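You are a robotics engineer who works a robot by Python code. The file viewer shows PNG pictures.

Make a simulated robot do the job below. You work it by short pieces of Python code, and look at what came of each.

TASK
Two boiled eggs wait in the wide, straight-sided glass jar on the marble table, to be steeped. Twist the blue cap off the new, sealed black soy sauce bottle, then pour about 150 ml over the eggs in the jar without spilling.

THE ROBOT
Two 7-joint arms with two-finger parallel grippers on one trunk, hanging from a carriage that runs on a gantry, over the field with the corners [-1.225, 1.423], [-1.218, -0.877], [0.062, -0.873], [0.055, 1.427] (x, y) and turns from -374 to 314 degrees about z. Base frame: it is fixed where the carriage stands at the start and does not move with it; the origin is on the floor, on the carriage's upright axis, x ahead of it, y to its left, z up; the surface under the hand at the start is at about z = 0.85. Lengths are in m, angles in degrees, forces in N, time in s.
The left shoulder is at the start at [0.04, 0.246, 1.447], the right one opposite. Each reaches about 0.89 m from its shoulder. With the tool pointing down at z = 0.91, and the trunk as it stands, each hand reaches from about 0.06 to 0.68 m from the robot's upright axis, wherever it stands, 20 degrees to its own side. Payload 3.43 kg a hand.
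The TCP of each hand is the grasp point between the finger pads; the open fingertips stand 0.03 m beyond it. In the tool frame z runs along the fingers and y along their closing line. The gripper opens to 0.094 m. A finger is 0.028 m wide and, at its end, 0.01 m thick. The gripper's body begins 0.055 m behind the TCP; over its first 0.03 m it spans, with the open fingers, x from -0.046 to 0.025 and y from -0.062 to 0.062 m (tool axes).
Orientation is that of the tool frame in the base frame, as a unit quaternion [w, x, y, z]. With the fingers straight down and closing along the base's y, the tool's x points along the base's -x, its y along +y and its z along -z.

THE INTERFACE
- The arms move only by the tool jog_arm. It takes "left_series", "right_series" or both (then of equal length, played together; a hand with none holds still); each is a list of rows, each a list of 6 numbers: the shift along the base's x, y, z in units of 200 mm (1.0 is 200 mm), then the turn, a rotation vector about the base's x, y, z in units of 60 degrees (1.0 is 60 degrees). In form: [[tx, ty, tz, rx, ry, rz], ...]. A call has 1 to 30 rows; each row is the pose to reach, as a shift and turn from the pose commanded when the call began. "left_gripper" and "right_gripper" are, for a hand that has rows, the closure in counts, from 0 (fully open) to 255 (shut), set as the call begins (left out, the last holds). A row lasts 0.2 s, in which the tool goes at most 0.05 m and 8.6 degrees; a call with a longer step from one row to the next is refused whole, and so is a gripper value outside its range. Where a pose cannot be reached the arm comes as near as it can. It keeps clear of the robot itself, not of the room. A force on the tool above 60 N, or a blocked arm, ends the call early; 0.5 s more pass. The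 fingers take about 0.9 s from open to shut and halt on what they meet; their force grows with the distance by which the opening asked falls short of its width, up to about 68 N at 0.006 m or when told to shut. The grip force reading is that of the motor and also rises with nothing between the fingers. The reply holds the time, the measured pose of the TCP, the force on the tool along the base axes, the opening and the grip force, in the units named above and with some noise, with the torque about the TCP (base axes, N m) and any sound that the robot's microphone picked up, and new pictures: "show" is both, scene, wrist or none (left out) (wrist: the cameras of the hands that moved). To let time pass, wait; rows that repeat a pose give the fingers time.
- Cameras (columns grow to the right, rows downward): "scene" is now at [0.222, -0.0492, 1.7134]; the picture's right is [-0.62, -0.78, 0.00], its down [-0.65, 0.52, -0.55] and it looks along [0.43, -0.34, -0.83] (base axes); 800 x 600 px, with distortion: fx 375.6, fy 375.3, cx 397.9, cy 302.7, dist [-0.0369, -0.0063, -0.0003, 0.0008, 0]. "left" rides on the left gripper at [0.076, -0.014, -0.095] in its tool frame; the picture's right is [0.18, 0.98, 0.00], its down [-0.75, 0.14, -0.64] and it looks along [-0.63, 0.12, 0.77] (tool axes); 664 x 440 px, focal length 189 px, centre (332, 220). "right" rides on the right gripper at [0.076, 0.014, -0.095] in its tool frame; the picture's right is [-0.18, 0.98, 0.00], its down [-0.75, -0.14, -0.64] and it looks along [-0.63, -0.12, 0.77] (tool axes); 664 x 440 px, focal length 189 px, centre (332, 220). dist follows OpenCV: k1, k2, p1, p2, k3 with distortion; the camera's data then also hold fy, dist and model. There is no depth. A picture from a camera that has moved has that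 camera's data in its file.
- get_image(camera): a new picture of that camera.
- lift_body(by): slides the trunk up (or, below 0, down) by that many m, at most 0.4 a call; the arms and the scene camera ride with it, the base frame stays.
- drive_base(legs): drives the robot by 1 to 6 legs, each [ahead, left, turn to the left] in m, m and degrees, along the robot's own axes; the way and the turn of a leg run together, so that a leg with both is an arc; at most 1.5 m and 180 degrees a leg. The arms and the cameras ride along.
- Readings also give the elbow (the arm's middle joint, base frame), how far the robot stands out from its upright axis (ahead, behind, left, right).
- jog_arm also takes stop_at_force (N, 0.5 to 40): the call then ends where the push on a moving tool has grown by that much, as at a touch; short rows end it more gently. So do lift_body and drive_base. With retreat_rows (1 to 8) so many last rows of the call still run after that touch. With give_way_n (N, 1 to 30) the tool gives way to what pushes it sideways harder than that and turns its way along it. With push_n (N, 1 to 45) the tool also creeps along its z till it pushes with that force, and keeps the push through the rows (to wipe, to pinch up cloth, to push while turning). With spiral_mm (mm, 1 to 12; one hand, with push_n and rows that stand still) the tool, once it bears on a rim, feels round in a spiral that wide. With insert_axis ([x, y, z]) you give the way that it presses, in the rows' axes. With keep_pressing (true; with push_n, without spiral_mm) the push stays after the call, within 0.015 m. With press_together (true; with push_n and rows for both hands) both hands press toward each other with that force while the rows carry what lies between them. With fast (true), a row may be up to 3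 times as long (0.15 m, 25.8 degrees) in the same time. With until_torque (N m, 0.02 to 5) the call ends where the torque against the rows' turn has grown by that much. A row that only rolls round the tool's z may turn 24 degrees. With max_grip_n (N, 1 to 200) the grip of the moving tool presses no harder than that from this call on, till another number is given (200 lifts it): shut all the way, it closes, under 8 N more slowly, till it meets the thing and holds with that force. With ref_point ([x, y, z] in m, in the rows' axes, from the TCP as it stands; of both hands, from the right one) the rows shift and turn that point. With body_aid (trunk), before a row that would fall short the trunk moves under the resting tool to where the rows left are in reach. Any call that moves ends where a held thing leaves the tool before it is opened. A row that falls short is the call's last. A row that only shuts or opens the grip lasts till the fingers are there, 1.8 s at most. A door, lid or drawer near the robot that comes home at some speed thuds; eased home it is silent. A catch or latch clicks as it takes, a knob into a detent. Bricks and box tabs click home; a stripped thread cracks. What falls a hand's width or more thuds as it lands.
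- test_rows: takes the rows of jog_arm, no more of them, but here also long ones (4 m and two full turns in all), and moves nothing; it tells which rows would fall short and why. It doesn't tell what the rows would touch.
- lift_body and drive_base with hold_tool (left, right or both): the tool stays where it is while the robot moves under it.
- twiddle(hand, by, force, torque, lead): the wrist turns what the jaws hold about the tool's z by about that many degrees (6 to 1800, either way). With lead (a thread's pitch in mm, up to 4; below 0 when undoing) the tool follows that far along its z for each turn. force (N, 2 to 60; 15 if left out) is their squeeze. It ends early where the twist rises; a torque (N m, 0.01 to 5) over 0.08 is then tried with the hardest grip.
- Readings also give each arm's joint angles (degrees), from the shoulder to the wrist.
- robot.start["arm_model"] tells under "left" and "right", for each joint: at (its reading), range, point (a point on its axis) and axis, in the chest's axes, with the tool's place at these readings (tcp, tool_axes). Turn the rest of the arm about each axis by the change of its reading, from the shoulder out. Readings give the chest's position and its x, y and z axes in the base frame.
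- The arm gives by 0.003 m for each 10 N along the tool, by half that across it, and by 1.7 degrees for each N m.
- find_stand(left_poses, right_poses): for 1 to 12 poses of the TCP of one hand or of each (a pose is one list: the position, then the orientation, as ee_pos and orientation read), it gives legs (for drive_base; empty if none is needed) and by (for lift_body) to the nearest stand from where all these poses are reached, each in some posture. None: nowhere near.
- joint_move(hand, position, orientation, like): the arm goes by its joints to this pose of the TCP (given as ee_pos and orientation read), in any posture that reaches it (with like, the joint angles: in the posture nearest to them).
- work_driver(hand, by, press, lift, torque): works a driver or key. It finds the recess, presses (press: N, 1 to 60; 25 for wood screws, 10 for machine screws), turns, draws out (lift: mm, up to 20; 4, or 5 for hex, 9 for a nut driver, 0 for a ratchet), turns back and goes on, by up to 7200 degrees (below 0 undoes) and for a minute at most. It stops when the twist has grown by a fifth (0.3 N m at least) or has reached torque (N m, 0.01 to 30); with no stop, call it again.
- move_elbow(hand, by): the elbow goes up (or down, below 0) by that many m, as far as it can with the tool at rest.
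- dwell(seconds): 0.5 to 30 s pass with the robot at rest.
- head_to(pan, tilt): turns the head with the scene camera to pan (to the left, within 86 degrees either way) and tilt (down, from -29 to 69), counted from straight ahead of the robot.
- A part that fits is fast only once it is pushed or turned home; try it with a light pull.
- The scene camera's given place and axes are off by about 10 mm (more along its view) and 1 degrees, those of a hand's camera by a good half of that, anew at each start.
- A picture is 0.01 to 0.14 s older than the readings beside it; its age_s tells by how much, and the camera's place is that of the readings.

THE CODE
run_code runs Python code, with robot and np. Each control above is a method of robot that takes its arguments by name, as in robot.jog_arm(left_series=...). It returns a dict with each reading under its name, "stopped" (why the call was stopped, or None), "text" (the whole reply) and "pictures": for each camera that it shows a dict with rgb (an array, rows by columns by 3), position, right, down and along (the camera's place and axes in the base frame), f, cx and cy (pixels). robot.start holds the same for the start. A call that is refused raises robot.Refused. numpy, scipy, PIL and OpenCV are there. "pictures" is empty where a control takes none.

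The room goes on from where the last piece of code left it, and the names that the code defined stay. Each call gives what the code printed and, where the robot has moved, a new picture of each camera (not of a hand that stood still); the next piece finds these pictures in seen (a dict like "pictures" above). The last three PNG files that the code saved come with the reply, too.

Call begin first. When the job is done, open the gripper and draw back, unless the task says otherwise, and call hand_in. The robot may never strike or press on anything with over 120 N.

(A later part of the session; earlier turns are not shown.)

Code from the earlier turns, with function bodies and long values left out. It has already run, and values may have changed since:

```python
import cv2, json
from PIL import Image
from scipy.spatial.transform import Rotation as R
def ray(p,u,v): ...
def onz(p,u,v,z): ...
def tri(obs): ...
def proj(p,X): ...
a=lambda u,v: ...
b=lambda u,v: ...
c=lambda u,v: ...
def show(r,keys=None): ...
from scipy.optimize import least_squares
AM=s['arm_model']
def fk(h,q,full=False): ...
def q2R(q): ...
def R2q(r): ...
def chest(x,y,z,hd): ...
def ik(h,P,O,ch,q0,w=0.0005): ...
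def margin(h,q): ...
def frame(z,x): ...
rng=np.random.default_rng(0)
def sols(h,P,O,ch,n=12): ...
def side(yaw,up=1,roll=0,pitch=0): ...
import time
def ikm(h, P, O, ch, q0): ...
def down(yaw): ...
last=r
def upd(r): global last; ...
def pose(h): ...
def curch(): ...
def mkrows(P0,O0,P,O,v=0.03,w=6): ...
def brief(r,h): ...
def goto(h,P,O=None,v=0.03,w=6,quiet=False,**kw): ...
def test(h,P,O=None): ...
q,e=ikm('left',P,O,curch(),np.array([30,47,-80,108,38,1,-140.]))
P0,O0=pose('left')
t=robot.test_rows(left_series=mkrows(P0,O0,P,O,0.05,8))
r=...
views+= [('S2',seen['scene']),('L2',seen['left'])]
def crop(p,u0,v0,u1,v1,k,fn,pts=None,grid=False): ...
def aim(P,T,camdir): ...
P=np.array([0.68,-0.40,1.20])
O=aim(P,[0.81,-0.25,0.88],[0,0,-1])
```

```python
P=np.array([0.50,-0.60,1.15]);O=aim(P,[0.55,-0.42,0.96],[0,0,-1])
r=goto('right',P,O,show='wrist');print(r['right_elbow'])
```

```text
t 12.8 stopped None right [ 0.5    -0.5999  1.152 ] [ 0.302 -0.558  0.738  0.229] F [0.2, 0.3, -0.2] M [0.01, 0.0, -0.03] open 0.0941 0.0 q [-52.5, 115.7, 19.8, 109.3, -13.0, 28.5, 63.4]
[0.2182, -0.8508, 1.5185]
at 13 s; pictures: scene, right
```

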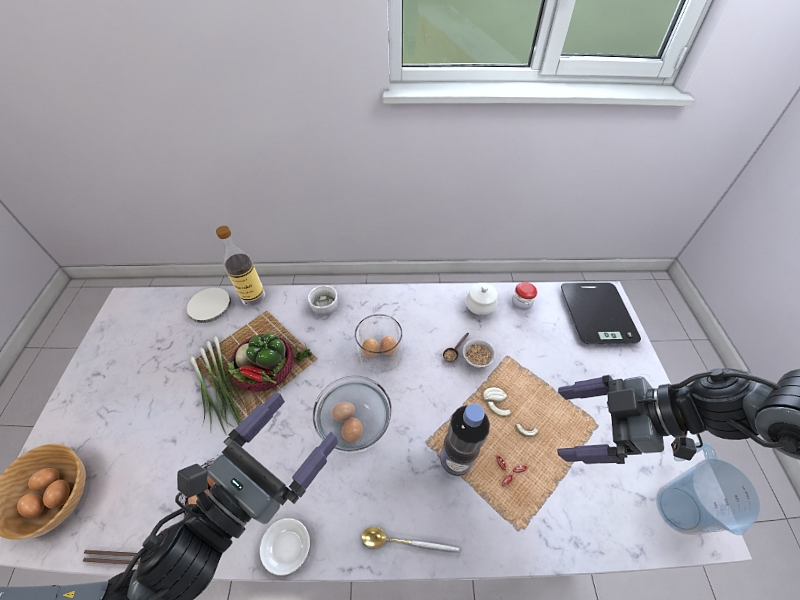

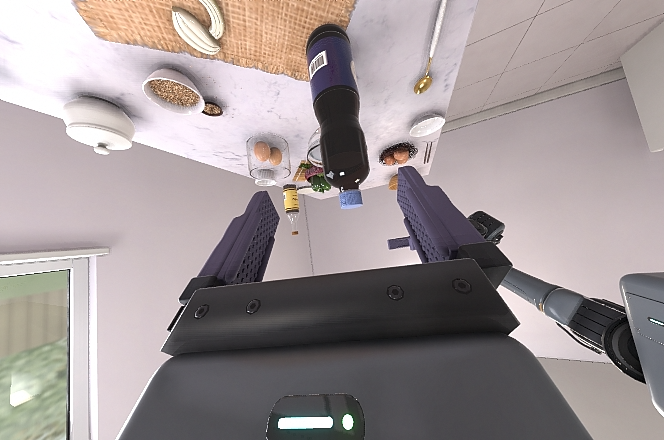

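```python
views+= [('S3',seen['scene']),('R3',seen['right'])]
V=dict(views)
def rect(p,C,w,z0,z1,res,fn=None,step=0.01):
    C=np.array(C[:2]);d=C-np.array(p['position'][:2]);d/=np.linalg.norm(d);e=np.array([d[1],-d[0]])
    us=np.arange(-w,w,res);zs=np.arange(z1,z0,-res)
    U,Z=np.meshgrid(us,zs)
    X=np.stack([C[0]+e[0]*U,C[1]+e[1]*U,Z],-1).reshape(-1,3)
    uv=proj(p,X).reshape(len(zs),len(us),2).astype(np.float32)
    im=cv2.remap(p['rgb'],uv[...,0],uv[...,1],cv2.INTER_CUBIC)
    for z in np.arange(np.ceil(z0/step)*step,z1,step):
        v=int((z1-z)/res);cv2.line(im,(0,v),(14,v),(255,0,0),1);cv2.putText(im,'%.3f'%z,(16,v+4),0,0.4,(255,0,0),1)
        for u in np.arange(-np.floor(w/step)*step,w,step): cv2.circle(im,(int((u+w)/res),v),1,(0,255,0) if abs(u)>1e-6 else (255,0,0),-1)
    if fn: Image.fromarray(im).save(fn)
    return im
B=np.array([0.539,-0.4415])
Image.fromarray(np.hstack([rect(V[k],B,0.07,0.82,1.14,0.0003) for k in('R3','R1','L0')])).save('a.png')
f3=crop(V['R3'],230,110,400,220,8,'b.png')
```

```text
at 13 s; pictures: a.png, b.png
```

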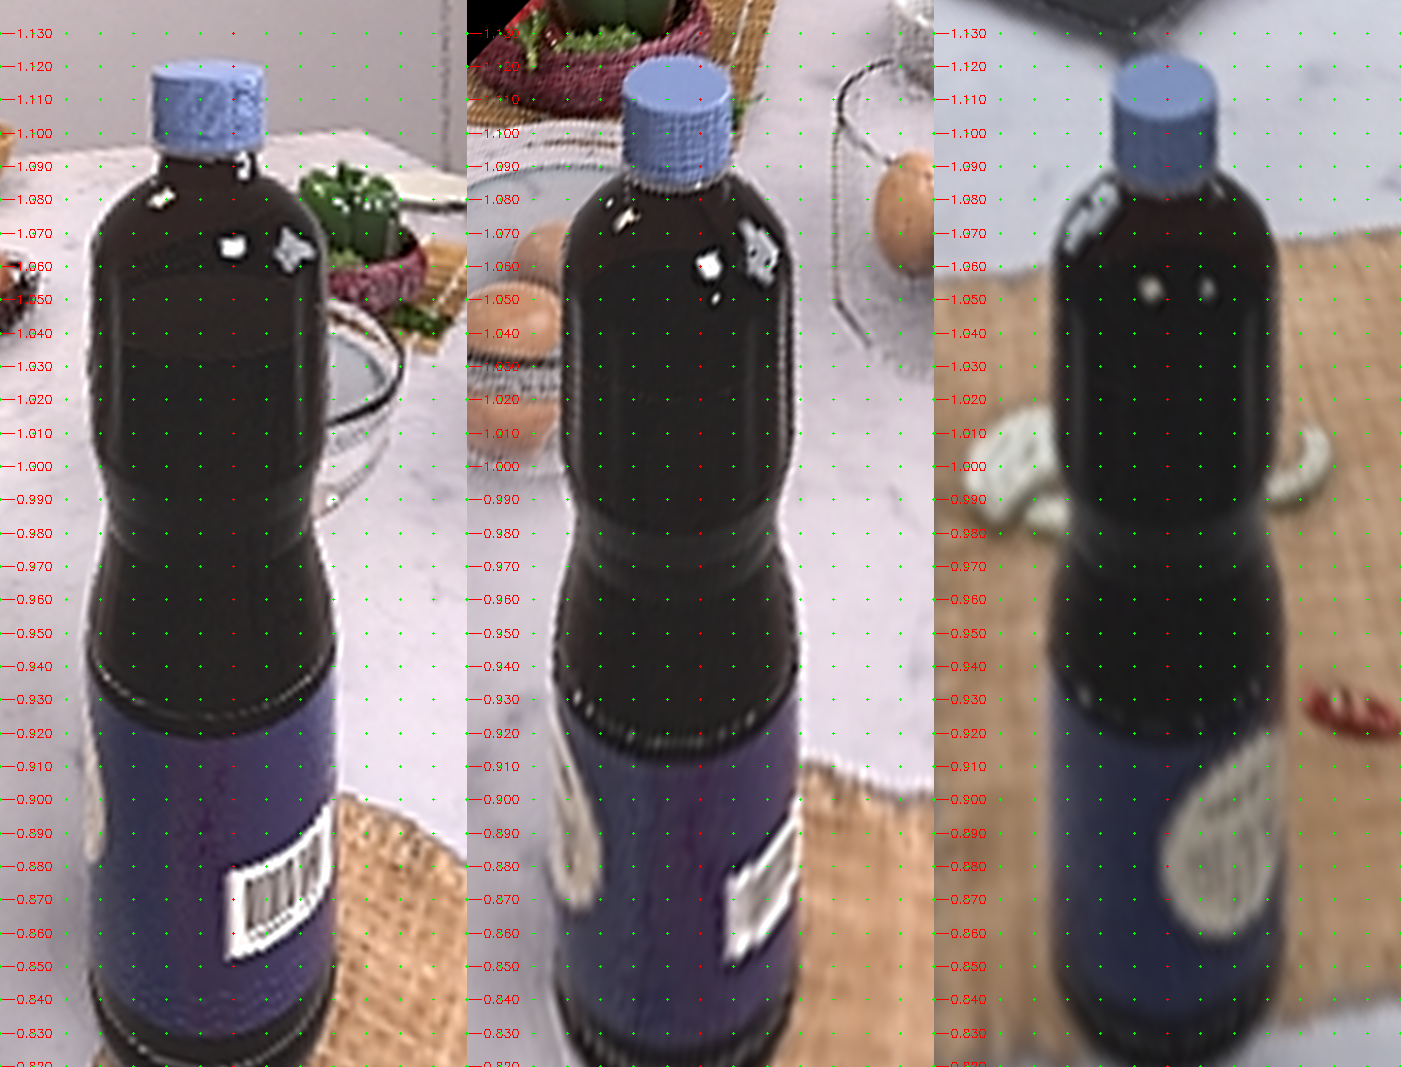

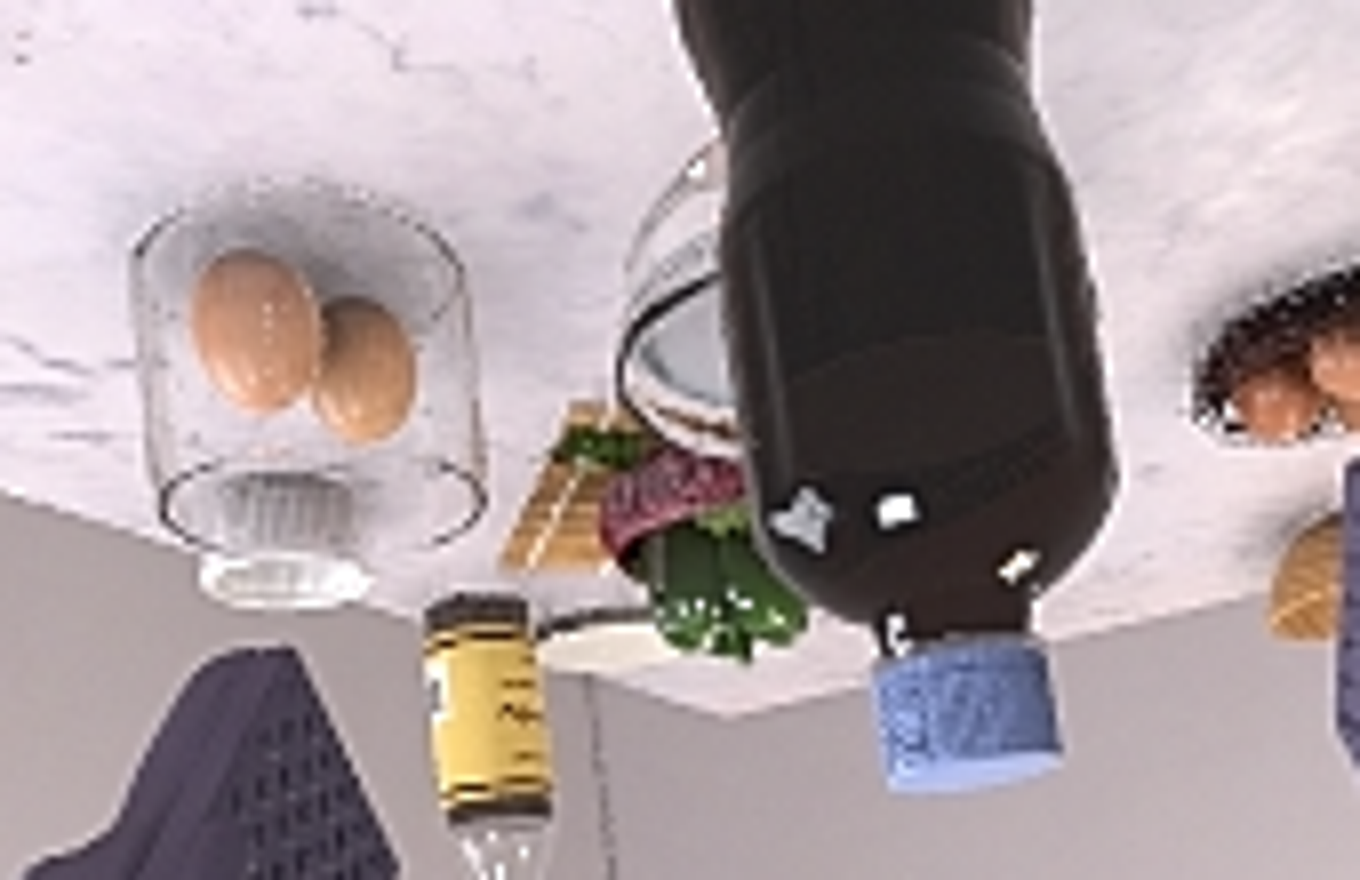

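```python
def best(h,P,O,ch,n=10,k=3):
    rg=np.array(AM[h]['range']);out=[]
    for i in range(n):
        q,e=ikm(h,P,O,ch,rng.uniform(rg[:,0],rg[:,1]))
        if e<1e-3 and not any(np.abs(q-o).max()<8 for o in out): out.append(q)
    out.sort(key=lambda q:-margin(h,q))
    for q in out[:k]: print('   ',np.round(q),round(margin(h,q)),(ch[0]+ch[1]@fk(h,q,True)[2][3]).round(2))
    return out
for ch_ in [(0.05,-0.30,1.42,0),(0.05,-0.40,1.42,0),(0.05,-0.30,1.42,-15),(0.05,-0.36,1.48,0)]:
    ch=chest(*ch_);print(ch_)
    best('right',[0.54,-0.445,1.115],down(60),ch)
    print('  left');best('left',[0.54,-0.445,0.985],side(-35,1),ch,6,1)
```

```text
(0.05, -0.3, 1.42, 0)
    [ 109.   25. -124.  100.  -62.   12.  104.] 22 [ 0.4  -0.66  1.51]
  left
    [  30.    6.  -94.   68.   49.   -7. -139.] 29 [ 0.26 -0.05  1.13]
(0.05, -0.4, 1.42, 0)
    [ 108.   10. -122.   93.  -60.   16.  112.] 24 [ 0.42 -0.68  1.51]
  left
    [  30.   21.  -93.   81.   48.   -4. -138.] 34 [ 0.25 -0.06  1.14]
(0.05, -0.3, 1.42, -15)
    [ 106.    3. -122.   84.  -60.   19.   96.] 24 [ 0.35 -0.63  1.5 ]
  left
    [  24.   17.  -85.   78.   56.   -9. -145.] 27 [ 0.3  -0.04  1.12]
(0.05, -0.36, 1.48, 0)
    [  99.   15. -122.   92.  -60.    8.  106.] 24 [ 0.42 -0.67  1.52]
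  left
    [  22.    9.  -84.   61.   45.    8. -139.] 32 [ 0.22 -0.09  1.17]
at 13 s; pictures: none, as the robot has not moved
```

```python
P=np.array([0.47,-0.66,1.25])
r=goto('right',P,down(60),show='wrist');views.append(('R4',r['pictures']['right']))
q,e=ikm('right',P,down(60),curch(),np.array([109,25,-124,100,-62,12,104.]));print(q,e)
test('right',[0.54,-0.445,1.18],down(60))
```

```text
t 15.4 stopped None right [ 0.4702 -0.6601  1.2487] [ 0.001 -0.5    0.866  0.003] F [0.5, 0.1, -0.6] M [-0.01, 0.02, 0.01] open 0.0941 0.0 q [-31.3, 136.3, 20.1, 117.0, -53.6, 25.1, 86.1]
[ 133.9581   56.71   -134.6668  114.397   -75.2239   17.9597   80.5784] 1.6512055103888822e-05
right hand would fall short: row 4, 5 (row 4: joint 1, 2 at its end (1 is at the shoulder); short by 0.01 m and 0.0 degrees; another posture of the arm reaches the last pose; with body_aid the robot looks for a place from which the rows are in reach)
at 15 s; pictures: scene, right
```

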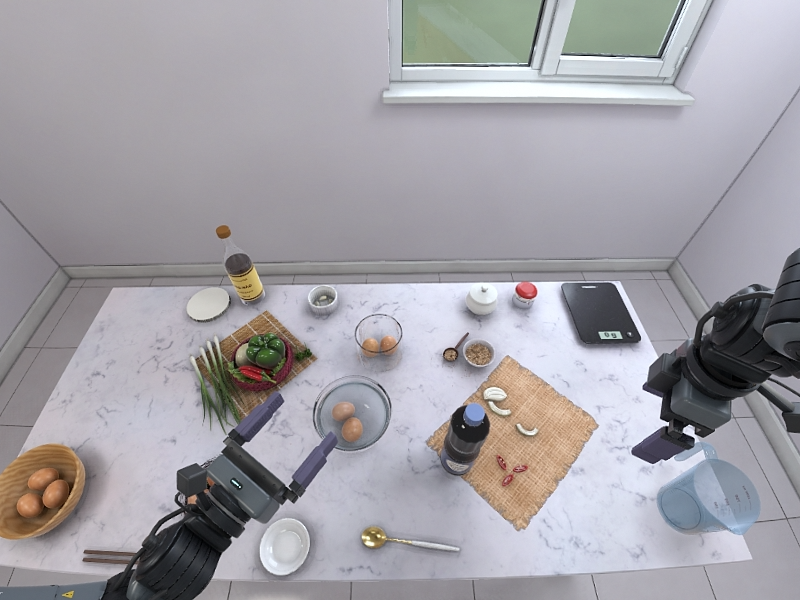

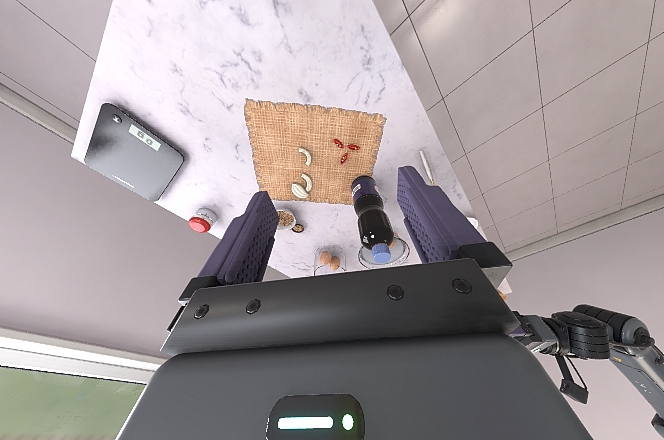

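```python
q0=np.array(last['right_joint angles']);ch=curch()
P=np.array([0.50,-0.68,1.25])
q,e=ikm('right',P,down(60),curch(),np.array([109,25,-124,100,-62,12,104.]));print(q,e)
for t in np.linspace(0,1,7):
    p,o,pts=fk('right',q0+(q-q0)*t,True);print((ch[0]+ch[1]@p).round(2),(ch[0]+ch[1]@pts[3]).round(2),(ch[0]+ch[1]@pts[5]).round(2),o[:,2].round(2))
```

```text
[ 131.5056   54.6858 -134.6852  106.2244  -75.0475   19.1499   74.625 ] 1.708552353798438e-05
[ 0.47 -0.66  1.25] [ 0.23 -0.78  1.65] [ 0.47 -0.66  1.44] [-0.    0.01 -1.  ]
[ 0.43 -0.79  1.28] [ 0.12 -0.84  1.62] [ 0.41 -0.8   1.46] [ 0.12  0.06 -0.99]
[ 0.4  -0.81  1.23] [ 0.06 -0.88  1.55] [ 0.36 -0.86  1.41] [ 0.19  0.24 -0.95]
[ 0.41 -0.75  1.18] [ 0.08 -0.89  1.46] [ 0.38 -0.83  1.35] [ 0.16  0.43 -0.89]
[ 0.45 -0.67  1.17] [ 0.15 -0.88  1.43] [ 0.43 -0.76  1.33] [ 0.05  0.5  -0.87]
[ 0.47 -0.63  1.19] [ 0.23 -0.86  1.48] [ 0.48 -0.7   1.37] [-0.04  0.35 -0.94]
[ 0.5  -0.68  1.25] [ 0.25 -0.82  1.57] [ 0.5  -0.68  1.44] [ 0.  0. -1.]
at 15 s; pictures: none, as the robot has not moved
```

```python
try:
    r=upd(robot.joint_move(hand='right',position=list(P),orientation=R2q(down(60)),like=list(q)));brief(r,'right');print(r['right_elbow'],r['chest position'])
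except robot.Refused as e: print(e)
Pj=np.array([0.71,-0.39,1.17]);Oj=aim(Pj,[0.81,-0.25,0.93],[0,0,-1])
test('right',Pj,Oj)
```

```text
t 21.8 stopped None right [ 0.4996 -0.679   1.2497] [ 0.    -0.502  0.865 -0.002] F [0.4, -0.8, -0.5] M [0.0, -0.01, 0.0] open 0.0941 0.1 q [130.9, 55.2, -133.9, 106.5, -75.5, 18.4, 74.4]
[0.2523, -0.8172, 1.5689] [0.0396, -0.3046, 1.4489]
every row is in reach
at 22 s; pictures: scene, right, left
```

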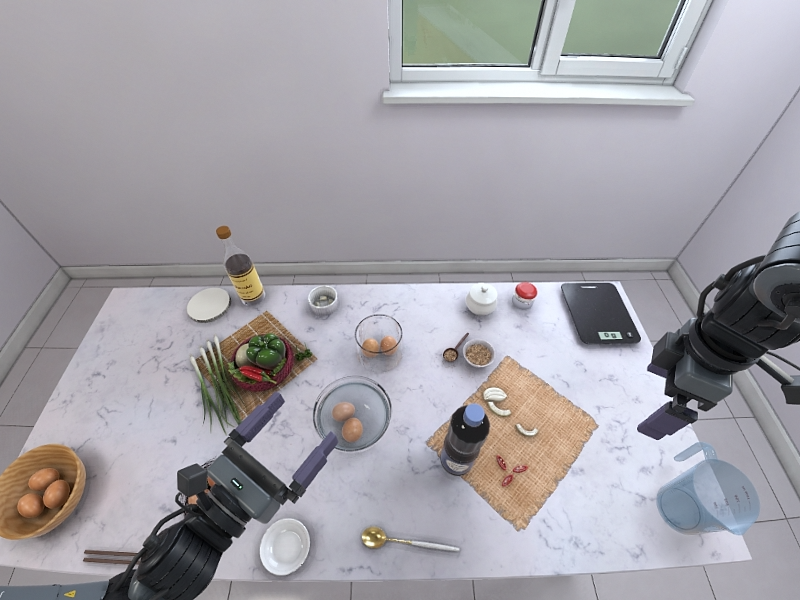

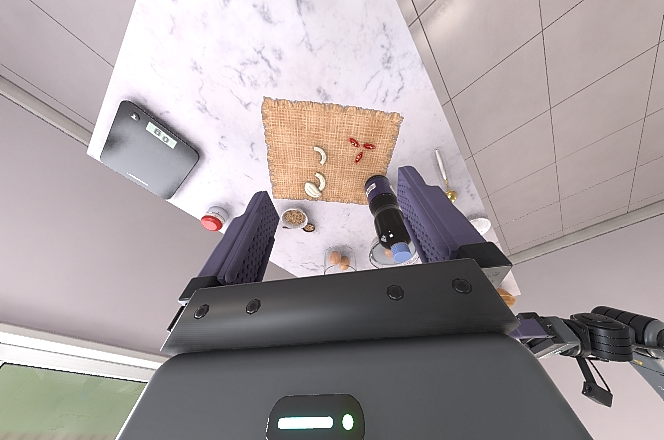

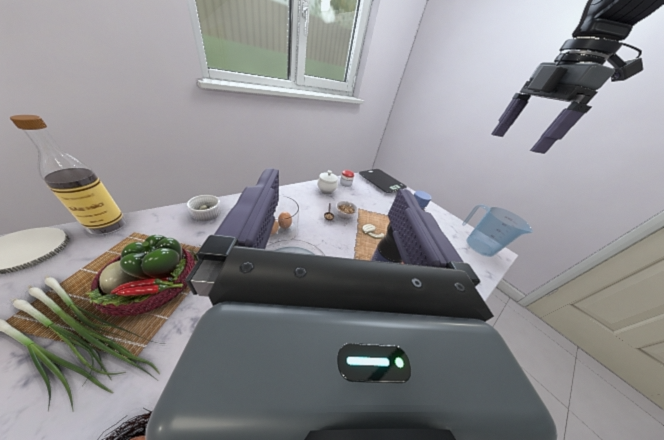

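```python
r=goto('right',Pj,Oj,show='wrist');views.append(('R5',r['pictures']['right']))
crop(r['pictures']['right'],220,60,440,220,6,'a.png')
P2=np.array([0.79,-0.42,1.09]);O2=aim(P2,[0.82,-0.25,0.91],[0,0,-1])
test('right',P2,O2)
```

```text
t 24.8 stopped None right [ 0.7106 -0.3924  1.1703] [ 0.27  -0.435  0.847  0.141] F [0.0, -0.8, 0.4] M [0.04, 0.0, 0.0] open 0.0941 0.0 q [95.8, 26.5, -112.7, 74.1, -35.8, 12.4, 91.0]
right hand would fall short: row 4 (row 4: the arm is stretched; short by 0.016 m and 4.0 degrees; the last pose is in reach with the trunk moved by -0.1 m; with body_aid the robot looks for a place from which the rows are in reach)
at 25 s; pictures: scene, right, a.png
```

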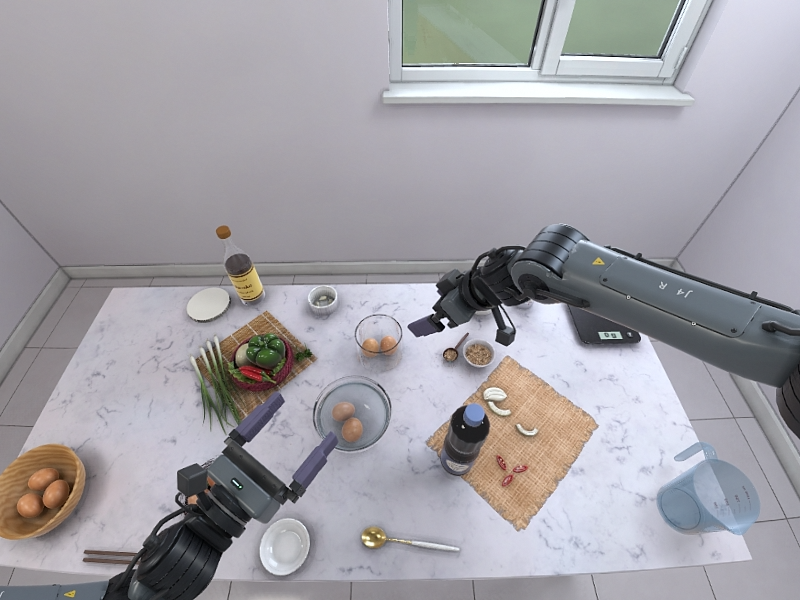

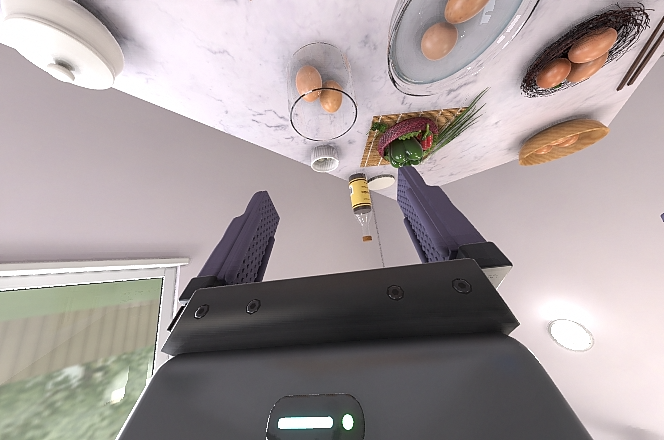

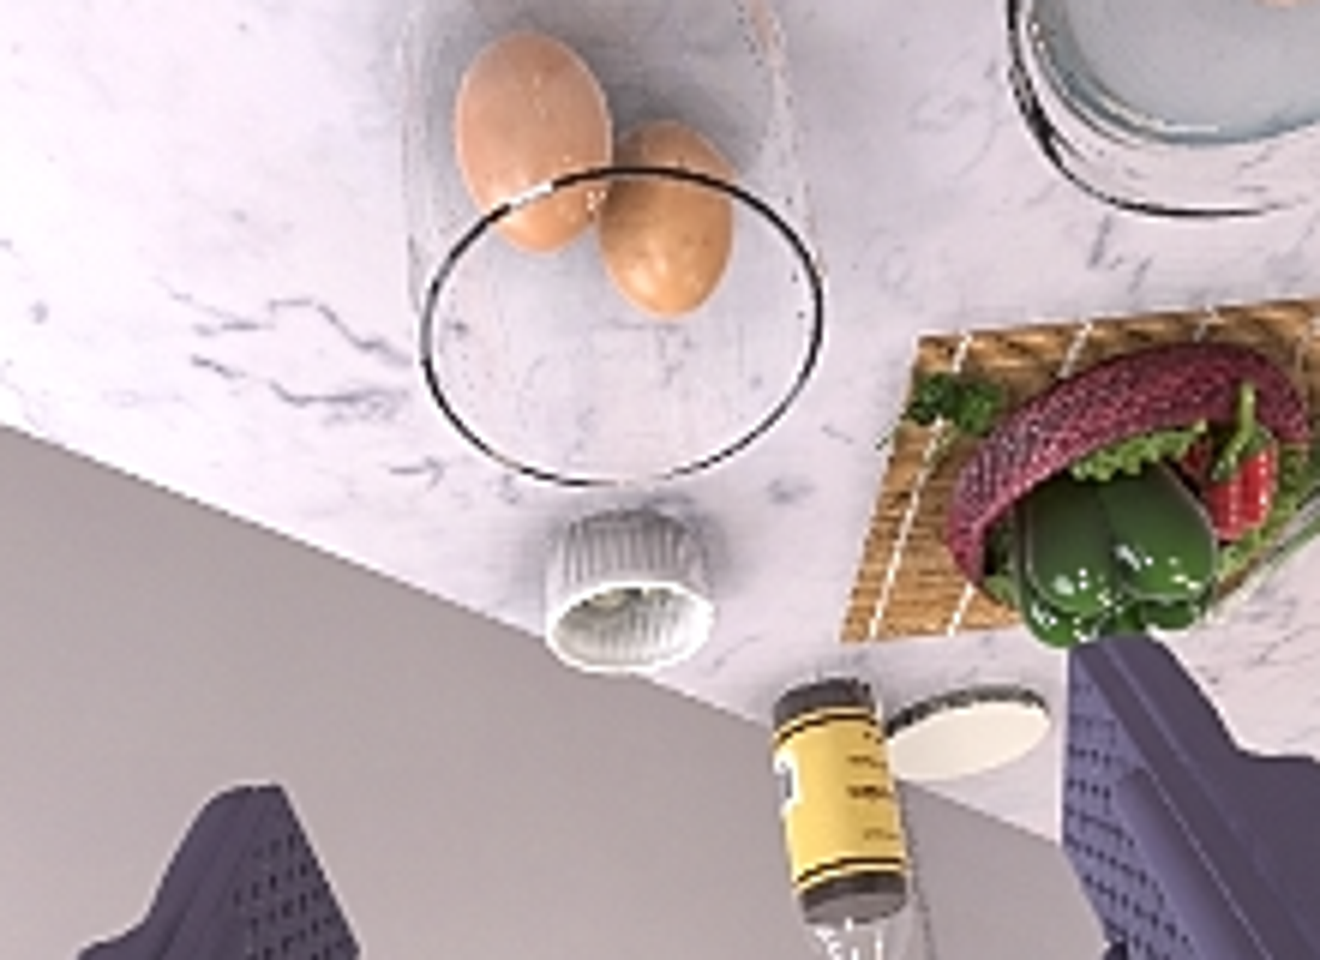

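```python
views.append(('S5',seen['scene']))
r=goto('right',[0.60,-0.445,1.19],down(60))
capv=[]
for yw in (20,110,200,290):
    r=goto('right',[0.542,-0.445,1.175],down(yw),w=8)
    r=upd(robot.dwell(0.5))
    p=robot.get_image('right')['pictures']['right'];capv.append((p,pose('right')));views.append(('Rc%d'%yw,p))
Image.fromarray(np.vstack([np.hstack([capv[0][0]['rgb'],capv[1][0]['rgb']]),np.hstack([capv[2][0]['rgb'],capv[3][0]['rgb']])])).save('a.png')
```

```text
t 26.4 stopped None right [ 0.5993 -0.4454  1.1898] [ 0.003 -0.498  0.867  0.002] F [-0.2, 0.1, 0.2] M [-0.02, 0.0, -0.01] open 0.0941 0.0 q [110.3, 18.2, -122.5, 82.8, -66.3, 22.4, 93.7]
t 27.9 stopped None right [ 0.5426 -0.4434  1.1768] [ 0.002 -0.173  0.985  0.   ] F [-0.2, 0.5, 0.2] M [0.0, -0.03, -0.02] open 0.0941 0.1 q [106.7, 25.4, -114.6, 96.6, -71.1, 12.9, 139.8]
Traceback (most recent call last):
  File "code18", line 7, in <module>
    r=upd(robot.dwell(0.5))
          ~~~~~~~~~~~^^^^^
TypeError: Robot.__getattr__.<locals>.call() takes 0 positional arguments but 1 was given
at 28 s; pictures: scene, right, left
```

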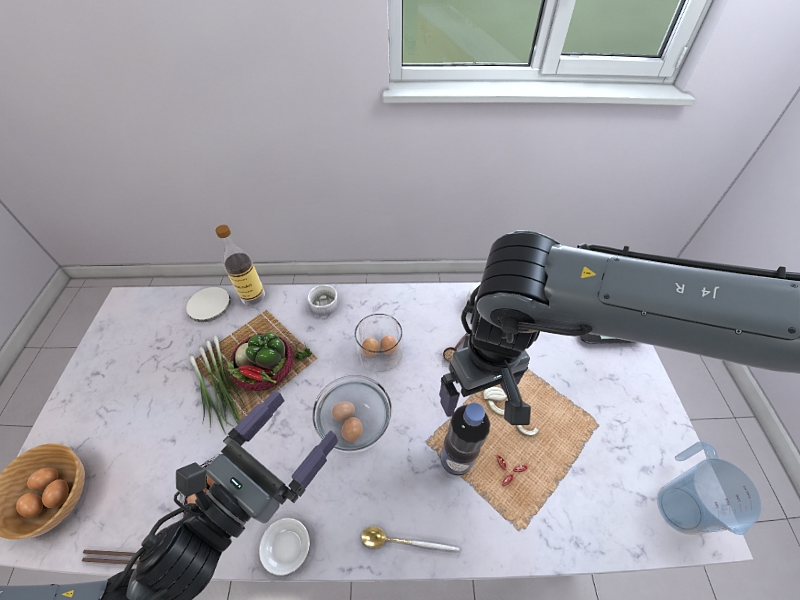

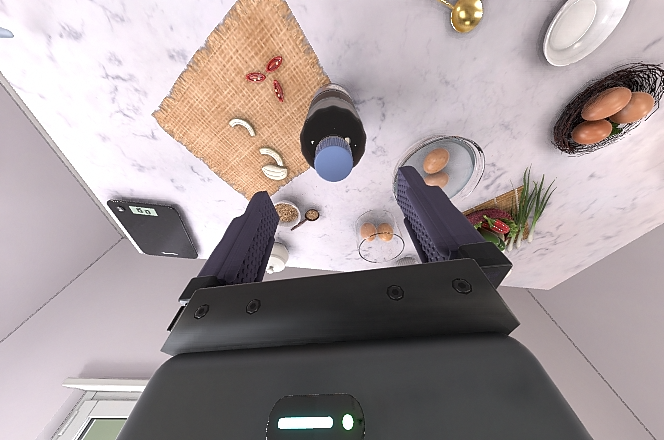

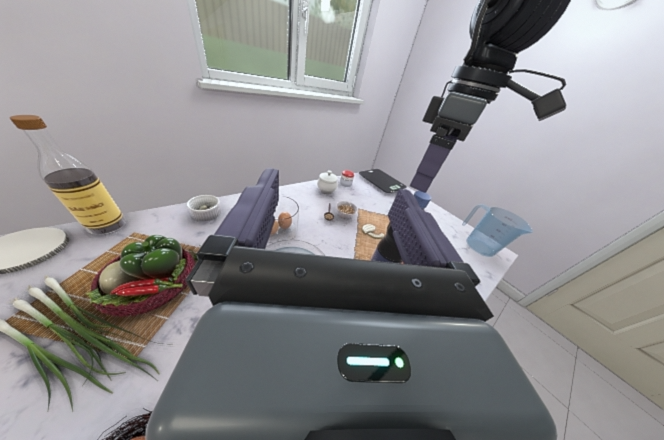

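```python
def snap(cam):
    r=robot.get_image(camera=cam);return r['pictures'][cam]
capv=[]
for yw in (20,110,200,290):
    r=goto('right',[0.542,-0.445,1.175],down(yw),w=8)
    r=upd(robot.dwell(seconds=0.5))
    p=snap('right');capv.append((p,pose('right')));views.append(('Rc%d'%yw,p))
Image.fromarray(np.vstack([np.hstack([capv[0][0]['rgb'],capv[1][0]['rgb']]),np.hstack([capv[2][0]['rgb'],capv[3][0]['rgb']])])).save('a.png')
for p,ps in capv: print(ps[0],ps[1].T@(p['position']-ps[0]))
```

```text
t 28.4 stopped None right [ 0.5421 -0.4442  1.1749] [-0.004 -0.173  0.985  0.001] F [0.8, 0.6, 0.7] M [0.01, 0.0, 0.01] open 0.0941 0.1 q [106.4, 25.4, -114.7, 96.3, -71.1, 13.3, 139.4]
t 31.7 stopped None right [ 0.5413 -0.4455  1.1723] [ 0.001  0.82  -0.573  0.001] F [0.4, -0.2, -0.4] M [-0.04, 0.0, -0.01] open 0.0941 0.0 q [113.6, 22.0, -125.8, 98.4, -61.0, 17.8, 53.7]
t 35.0 stopped None right [ 0.5426 -0.4442  1.1762] [-0.001  0.984  0.178 -0.003] F [-0.3, -0.4, -0.8] M [-0.03, 0.02, 0.02] open 0.0941 0.1 q [114.2, 21.7, -126.5, 98.2, -60.2, 18.8, -36.6]
t 38.4 stopped None right [ 0.541  -0.4456  1.1745] [-0.002  0.574  0.819  0.001] F [-0.8, -0.2, -0.4] M [-0.01, 0.0, 0.02] open 0.0941 0.0 q [114.2, 22.0, -126.3, 98.5, -60.3, 18.6, -126.1]
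[ 0.5422 -0.4442  1.175 ] [ 0.0768  0.015  -0.0935]
[ 0.5413 -0.4455  1.1723] [ 0.0736  0.0131 -0.0958]
[ 0.5426 -0.4443  1.1763] [ 0.0774  0.014  -0.0938]
[ 0.5409 -0.4457  1.1742] [ 0.077   0.0169 -0.094 ]
at 39 s; pictures: scene, right, a.png
```

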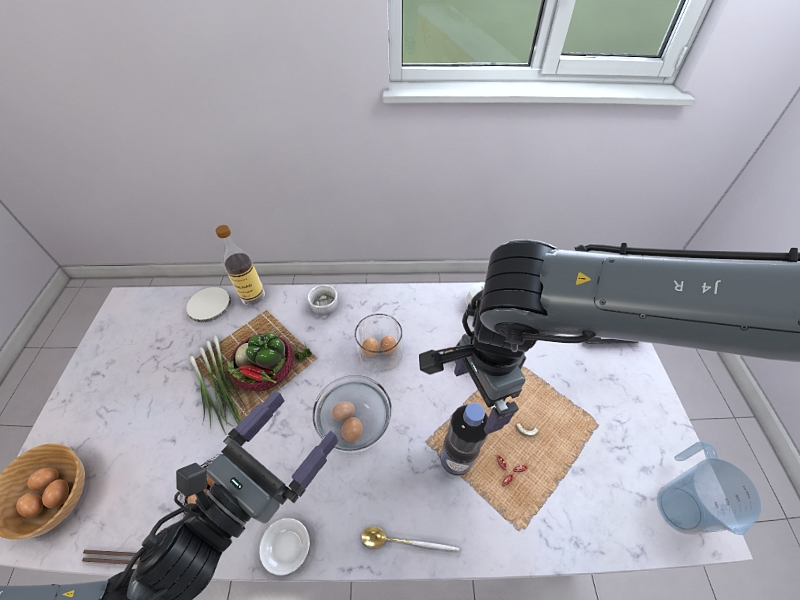

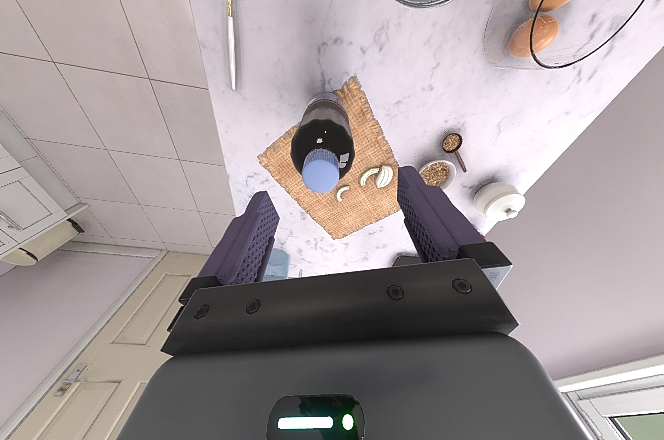

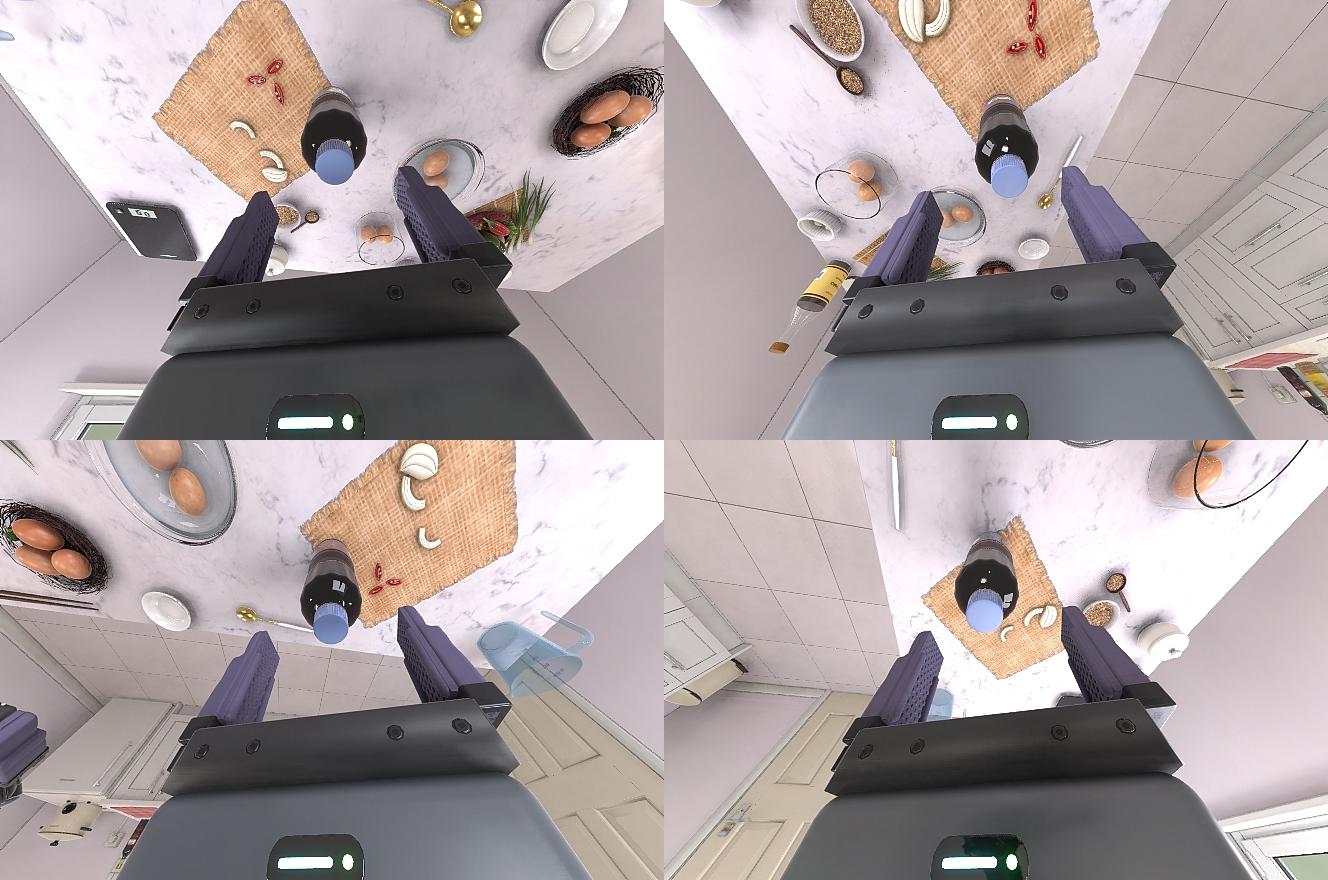

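```python
V=dict(views)
X0,X1,Y0,Y1,RES=0.31,1.02,-0.97,0.3,0.0012
gx,gy=np.meshgrid(np.arange(X0,X1,RES),np.arange(Y0,Y1,RES),indexing='ij')
ZT=0.848
mR=np.ones((440,664),np.uint8);cv2.fillPoly(mR,[np.array([[250,185],[272,185],[286,225],[272,270],[420,255],[392,205],[392,160],[420,160],[520,250],[525,330],[605,440],[110,440],[160,330],[175,280]])],0)
mL=mR[:,::-1].copy()
def top(k,p=None):
    p=p or V[k];G=np.stack([gx,gy,np.full_like(gx,ZT)],-1).reshape(-1,3)
    uv=proj(p,G).reshape(*gx.shape,2).astype(np.float32)
    dep=((G-p['position'])@p['along']).reshape(gx.shape)
    im=cv2.remap(p['rgb'],uv[...,0],uv[...,1],cv2.INTER_CUBIC)
    m={'R':mR,'L':mL,'S':np.ones((600,800),np.uint8)}[k[0]]
    mk=cv2.remap(m,uv[...,0],uv[...,1],cv2.INTER_NEAREST)*(dep>0.05)
    # resolution mask
    a=np.linalg.norm(np.gradient(uv,axis=0),axis=2);b_=np.linalg.norm(np.gradient(uv,axis=1),axis=2)
    mk=mk*(np.minimum(a,b_)>0.25)
    g=cv2.cvtColor(im,cv2.COLOR_RGB2GRAY).astype(np.float32)
    g=cv2.GaussianBlur(g,(0,0),1.5)-cv2.GaussianBlur(g,(0,0),7)
    return im,mk.astype(np.uint8),g
keys=[k for k in V if k not in('S1','S3','S5','L2')]
T={k:top(k) for k in keys}
def matches(ref,others,W=22,Sx=18,step=24):
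    out=[]
    _,m0,g0=T[ref];m0=cv2.erode(m0,np.ones((2*W+1,2*W+1),np.uint8))
    ms={k:cv2.erode(T[k][1],np.ones((2*W+1,2*W+1),np.uint8)) for k in others}
    for i in range(W+Sx,gx.shape[0]-W-Sx,step):
        for j in range(W+Sx,gx.shape[1]-W-Sx,step):
            if not m0[i,j]:continue
            t=g0[i-W:i+W+1,j-W:j+W+1]
            if t.std()<1.2 or t.std()>9:continue
            ob=[(ref,proj(V[ref],[gx[i,j],gy[i,j],ZT])[0])]
            for k in others:
                if k==ref or not ms[k][i,j]:continue
                c=cv2.matchTemplate(T[k][2][i-W-Sx:i+W+Sx+1,j-W-Sx:j+W+Sx+1],t,cv2.TM_CCOEFF_NORMED)
                a,b_=np.unravel_index(c.argmax(),c.shape)
                if c.max()<0.72 or min(a,b_)==0 or max(a,b_)==2*Sx:continue
                da=0.5*(c[a-1,b_]-c[a+1,b_])/(c[a-1,b_]-2*c[a,b_]+c[a+1,b_]);db=0.5*(c[a,b_-1]-c[a,b_+1])/(c[a,b_-1]-2*c[a,b_]+c[a,b_+1])
                ob.append((k,proj(V[k],[gx[i,j]+(a+da-Sx)*RES,gy[i,j]+(b_+db-Sx)*RES,ZT])[0]))
            if len(ob)>=3: out.append(ob)
    return out
t=time.time()
M=matches('S2',keys)+matches('Rc20',keys,step=37)
from collections import Counter
print(len(M),Counter(k for ob in M for k,_ in ob),time.time()-t)
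```

```text
379 Counter({'S2': 363, 'Rc20': 258, 'S0': 247, 'R4': 200, 'R1': 166, 'L1': 156, 'Rc200': 149, 'R0': 141, 'Rc290': 130, 'Rc110': 75, 'L0': 52, 'R3': 51, 'R5': 19}) 10.081563234329224
at 39 s; pictures: none, as the robot has not moved
```

```python
def corr(p,d,e=None):
    A=np.stack([p['right'],p['down'],p['along']],1);U_,_,Vt=np.linalg.svd(A);A=U_@Vt
    if e is not None: d=d+e
    q=dict(p);q['position']=np.array(p['position'])+A@d[:3];A2=A@R.from_rotvec(d[3:]).as_matrix()
    q['right'],q['down'],q['along']=A2.T;return q
def nrm(p,uv):
    if 'dist' in p:
        K=np.array([[p['f'],0,p['cx']],[0,p['fy'],p['cy']],[0,0,1]])
        x=cv2.undistortPoints(uv.reshape(-1,1,2).astype(float),K,np.array(p['dist']))[:,0]
    else: x=(uv-[p['cx'],p['cy']])/p['f']
    return np.c_[x,np.ones(len(x))]
ob_k={k:[] for k in keys}
for n,ob in enumerate(M):
    for k,uv in ob: ob_k[k].append((n,*uv))
ob_k={k:(np.array(v)[:,0].astype(int),nrm(V[k],np.array(v)[:,1:])) for k,v in ob_k.items() if v}
kk=list(ob_k)
def res(x):
    D={'S':x[0:6],'R':x[6:12],'L':x[12:18]};z=x[18];E=x[19:].reshape(-1,6)
    sm=np.zeros((len(M),2));cnt=np.zeros(len(M));pp=[]
    for i,k in enumerate(kk):
        p=corr(V[k],D[k[0]],E[i]);idx,xn=ob_k[k]
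        d=xn@np.stack([p['right'],p['down'],p['along']]);X=(p['position']+d*((z-p['position'][2])/d[:,2])[:,None])[:,:2]
        sm[idx]+=X;cnt[idx]+=1;pp.append((idx,X))
    mean=sm/cnt[:,None]
    rr=np.concatenate([(X-mean[idx]) for idx,X in pp])/0.001
    n=np.linalg.norm(rr,axis=1,keepdims=True)+1e-9;rr=rr*np.sqrt(np.log1p(n**2))/n
    pri=np.r_[x[0:3]/0.008,x[3:6]/0.012,x[6:9]/0.004,x[9:12]/0.007,x[12:15]/0.004,x[15:18]/0.007,(E/np.array([.001]*3+[.002]*3)).ravel()]
    return np.r_[rr.ravel()*0.6,pri]
x0=np.zeros(19+6*len(kk));x0[18]=ZT
sol=least_squares(res,x0,x_scale=0.002,max_nfev=60);x=sol.x
CD={'S':x[0:6],'R':x[6:12],'L':x[12:18]};print(CD,x[18],np.median(np.abs(sol.fun))/0.6)
print(np.sqrt(np.diag(np.linalg.inv(sol.jac.T@sol.jac)))[:19])
C={k:corr(V[k],CD[k[0]],x[19:].reshape(-1,6)[kk.index(k)] if k in kk else None) for k in V}
Image.fromarray(np.hstack([rect(C[k],[0.540,-0.448],0.05,0.82,1.14,0.0003) for k in('R3','R1','L0','S0')])).save('a.png')
def flat(p,Cc,z,w,res,step=0.01):
    us=np.arange(-w,w,res);A,Bq=np.meshgrid(us,us,indexing='ij')
    X=np.stack([Cc[0]-A,Cc[1]-Bq,np.full_like(A,z)],-1).reshape(-1,3)
    uv=proj(p,X).reshape(len(us),len(us),2).astype(np.float32)
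    im=cv2.remap(p['rgb'],uv[...,0],uv[...,1],cv2.INTER_CUBIC)
    for a in np.arange(-np.floor(w/step+1e-6)*step,w,step):
        for b_ in np.arange(-np.floor(w/step+1e-6)*step,w,step):
            cv2.circle(im,(int((b_+w)/res),int((a+w)/res)),1,(255,0,0) if min(abs(a),abs(b_))<1e-6 else (0,255,0),-1)
    return im
Image.fromarray(np.hstack([flat(C[k],[0.540,-0.448],1.116,0.03,0.0002) for k in('Rc20','Rc110','Rc200','Rc290')])).save('b.png')
```

```text
{'S': array([ 0.0105,  0.0042,  0.0049,  0.0177, -0.0003,  0.0052]), 'R': array([-0.0002, -0.0027,  0.0016, -0.0047,  0.0012,  0.0036]), 'L': array([-0.0022,  0.002 , -0.009 ,  0.0015,  0.0033,  0.0121])} 0.8491669242536961 0.19366966885788123
[0.0014 0.0016 0.0018 0.0018 0.002  0.002  0.0005 0.0011 0.0011 0.001
 0.0014 0.0014 0.0012 0.0017 0.0015 0.0024 0.0019 0.0019 0.0018]
at 39 s; pictures: a.png, b.png
```

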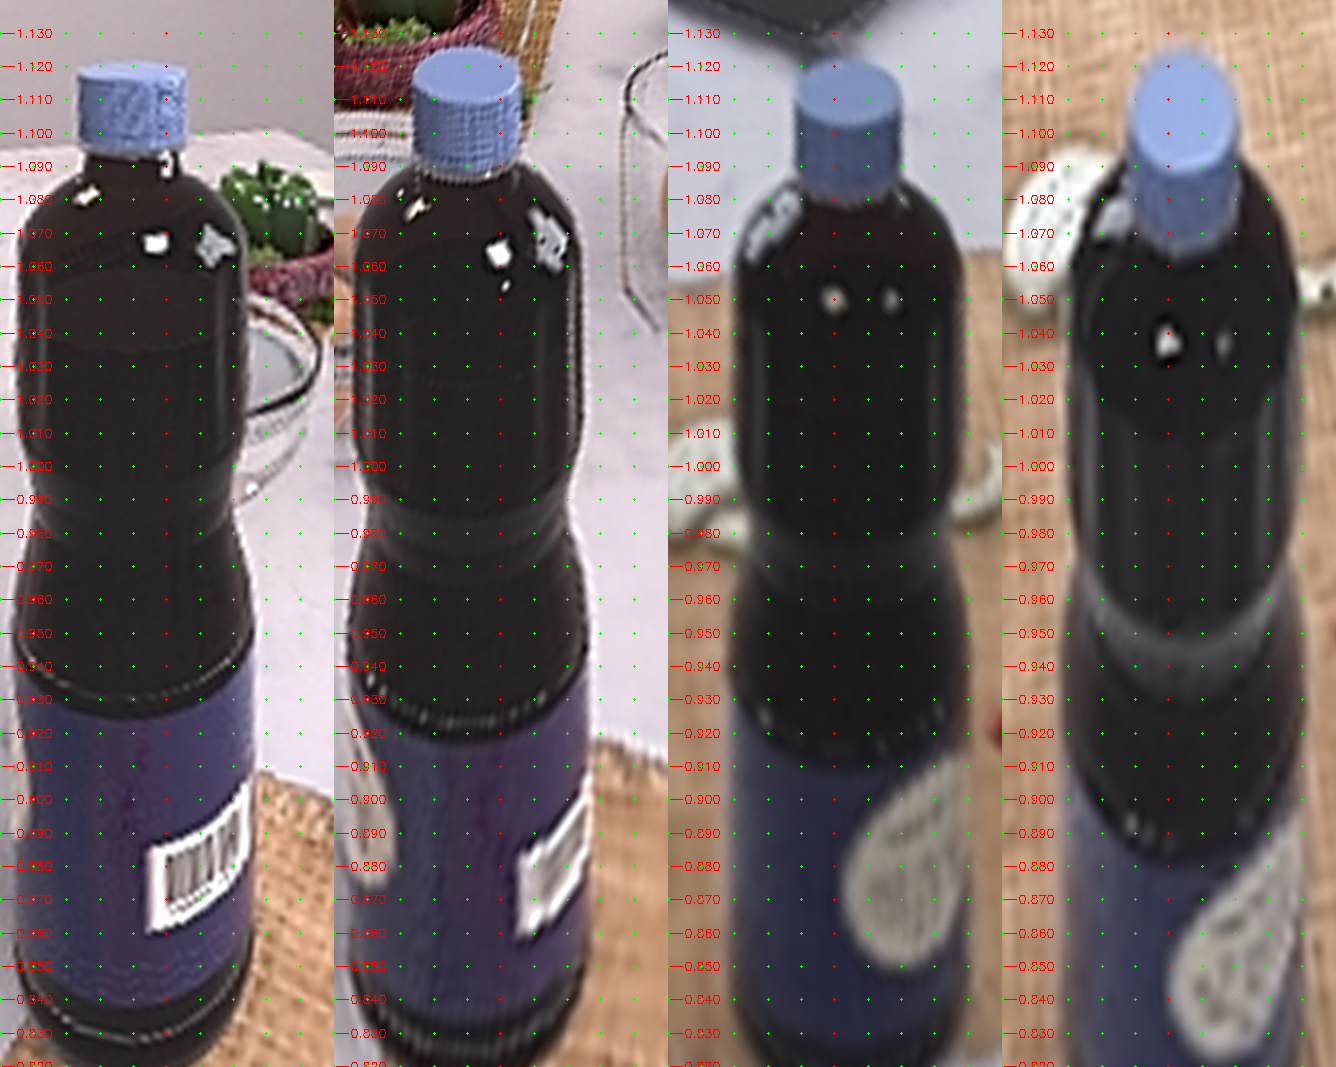

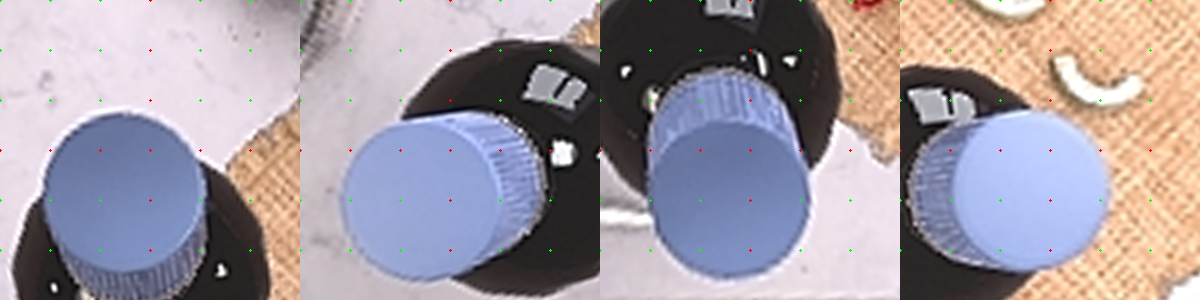

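```python
B=np.array([0.531,-0.4433]);ZCAP=1.117;ZT=0.849
def circ(c,rad,z,n=90):
    t=np.linspace(0,2*np.pi,n,endpoint=False);return np.stack([c[0]+rad*np.cos(t),c[1]+rad*np.sin(t),np.full(n,z)],1)
from scipy.ndimage import map_coordinates
from scipy.optimize import minimize
ks=['R5','R3','Rc20','Rc110','S2','S0','Rc290']
G={}
for k in ks:
    g=cv2.cvtColor(C[k]['rgb'],cv2.COLOR_RGB2GRAY).astype(np.float32)
    G[k]=[cv2.GaussianBlur(g-cv2.medianBlur(g.astype(np.uint8),7),(0,0),sg) for sg in(1.5,0.7)]
def cost(x,l):
    c=0
    for k in ks:
        uv=proj(C[k],circ(x[:2],x[3],x[2],180));c+=map_coordinates(G[k][l],[uv[:,1],uv[:,0]],order=1).mean()
    return c
bs=[]
for z in(0.92,0.94,0.96):
  for xx in (0.79,0.80,0.81):
    o=minimize(cost,[xx,-0.25,z,0.056],args=(0,),method='Nelder-Mead',options=dict(initial_simplex=np.array([xx,-0.25,z,0.056])+np.r_[np.zeros((1,4)),np.eye(4)*0.004],xatol=1e-4));bs.append((o.fun,o.x))
bs.sort(key=lambda a:a[0]);print(bs[:3])
o=minimize(cost,bs[0][1],args=(1,),method='Nelder-Mead',options=dict(initial_simplex=bs[0][1]+np.r_[np.zeros((1,4)),np.eye(4)*0.001],xatol=1e-5));J=o.x;print(J,o.fun)
crop(C['R5'],270,30,380,150,8,'a.png',[(circ(J,J[3],J[2]),(255,0,0)),(circ(J,J[3],ZT),(0,255,0))])
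Image.fromarray(rect(C['R3'],J,0.08,0.80,0.99,0.0002)).save('b.png')
crop(C['S2'],300,300,420,460,6,'c.png',[(circ(J,J[3],J[2]),(255,0,0)),(circ(J,J[3],ZT),(0,255,0)),(circ([0.60,-0.205],0.078,0.92),(0,0,255))])
```

```text
[(np.float64(-175.9148406982422), array([ 0.8118, -0.2698,  0.9437,  0.0569])), (np.float64(-175.914794921875), array([ 0.8118, -0.2698,  0.9437,  0.0569])), (np.float64(-175.91476440429688), array([ 0.8118, -0.2698,  0.9437,  0.0569]))]
[ 0.8118 -0.2699  0.9438  0.0569] -338.76116943359375
at 39 s; pictures: a.png, b.png, c.png
```

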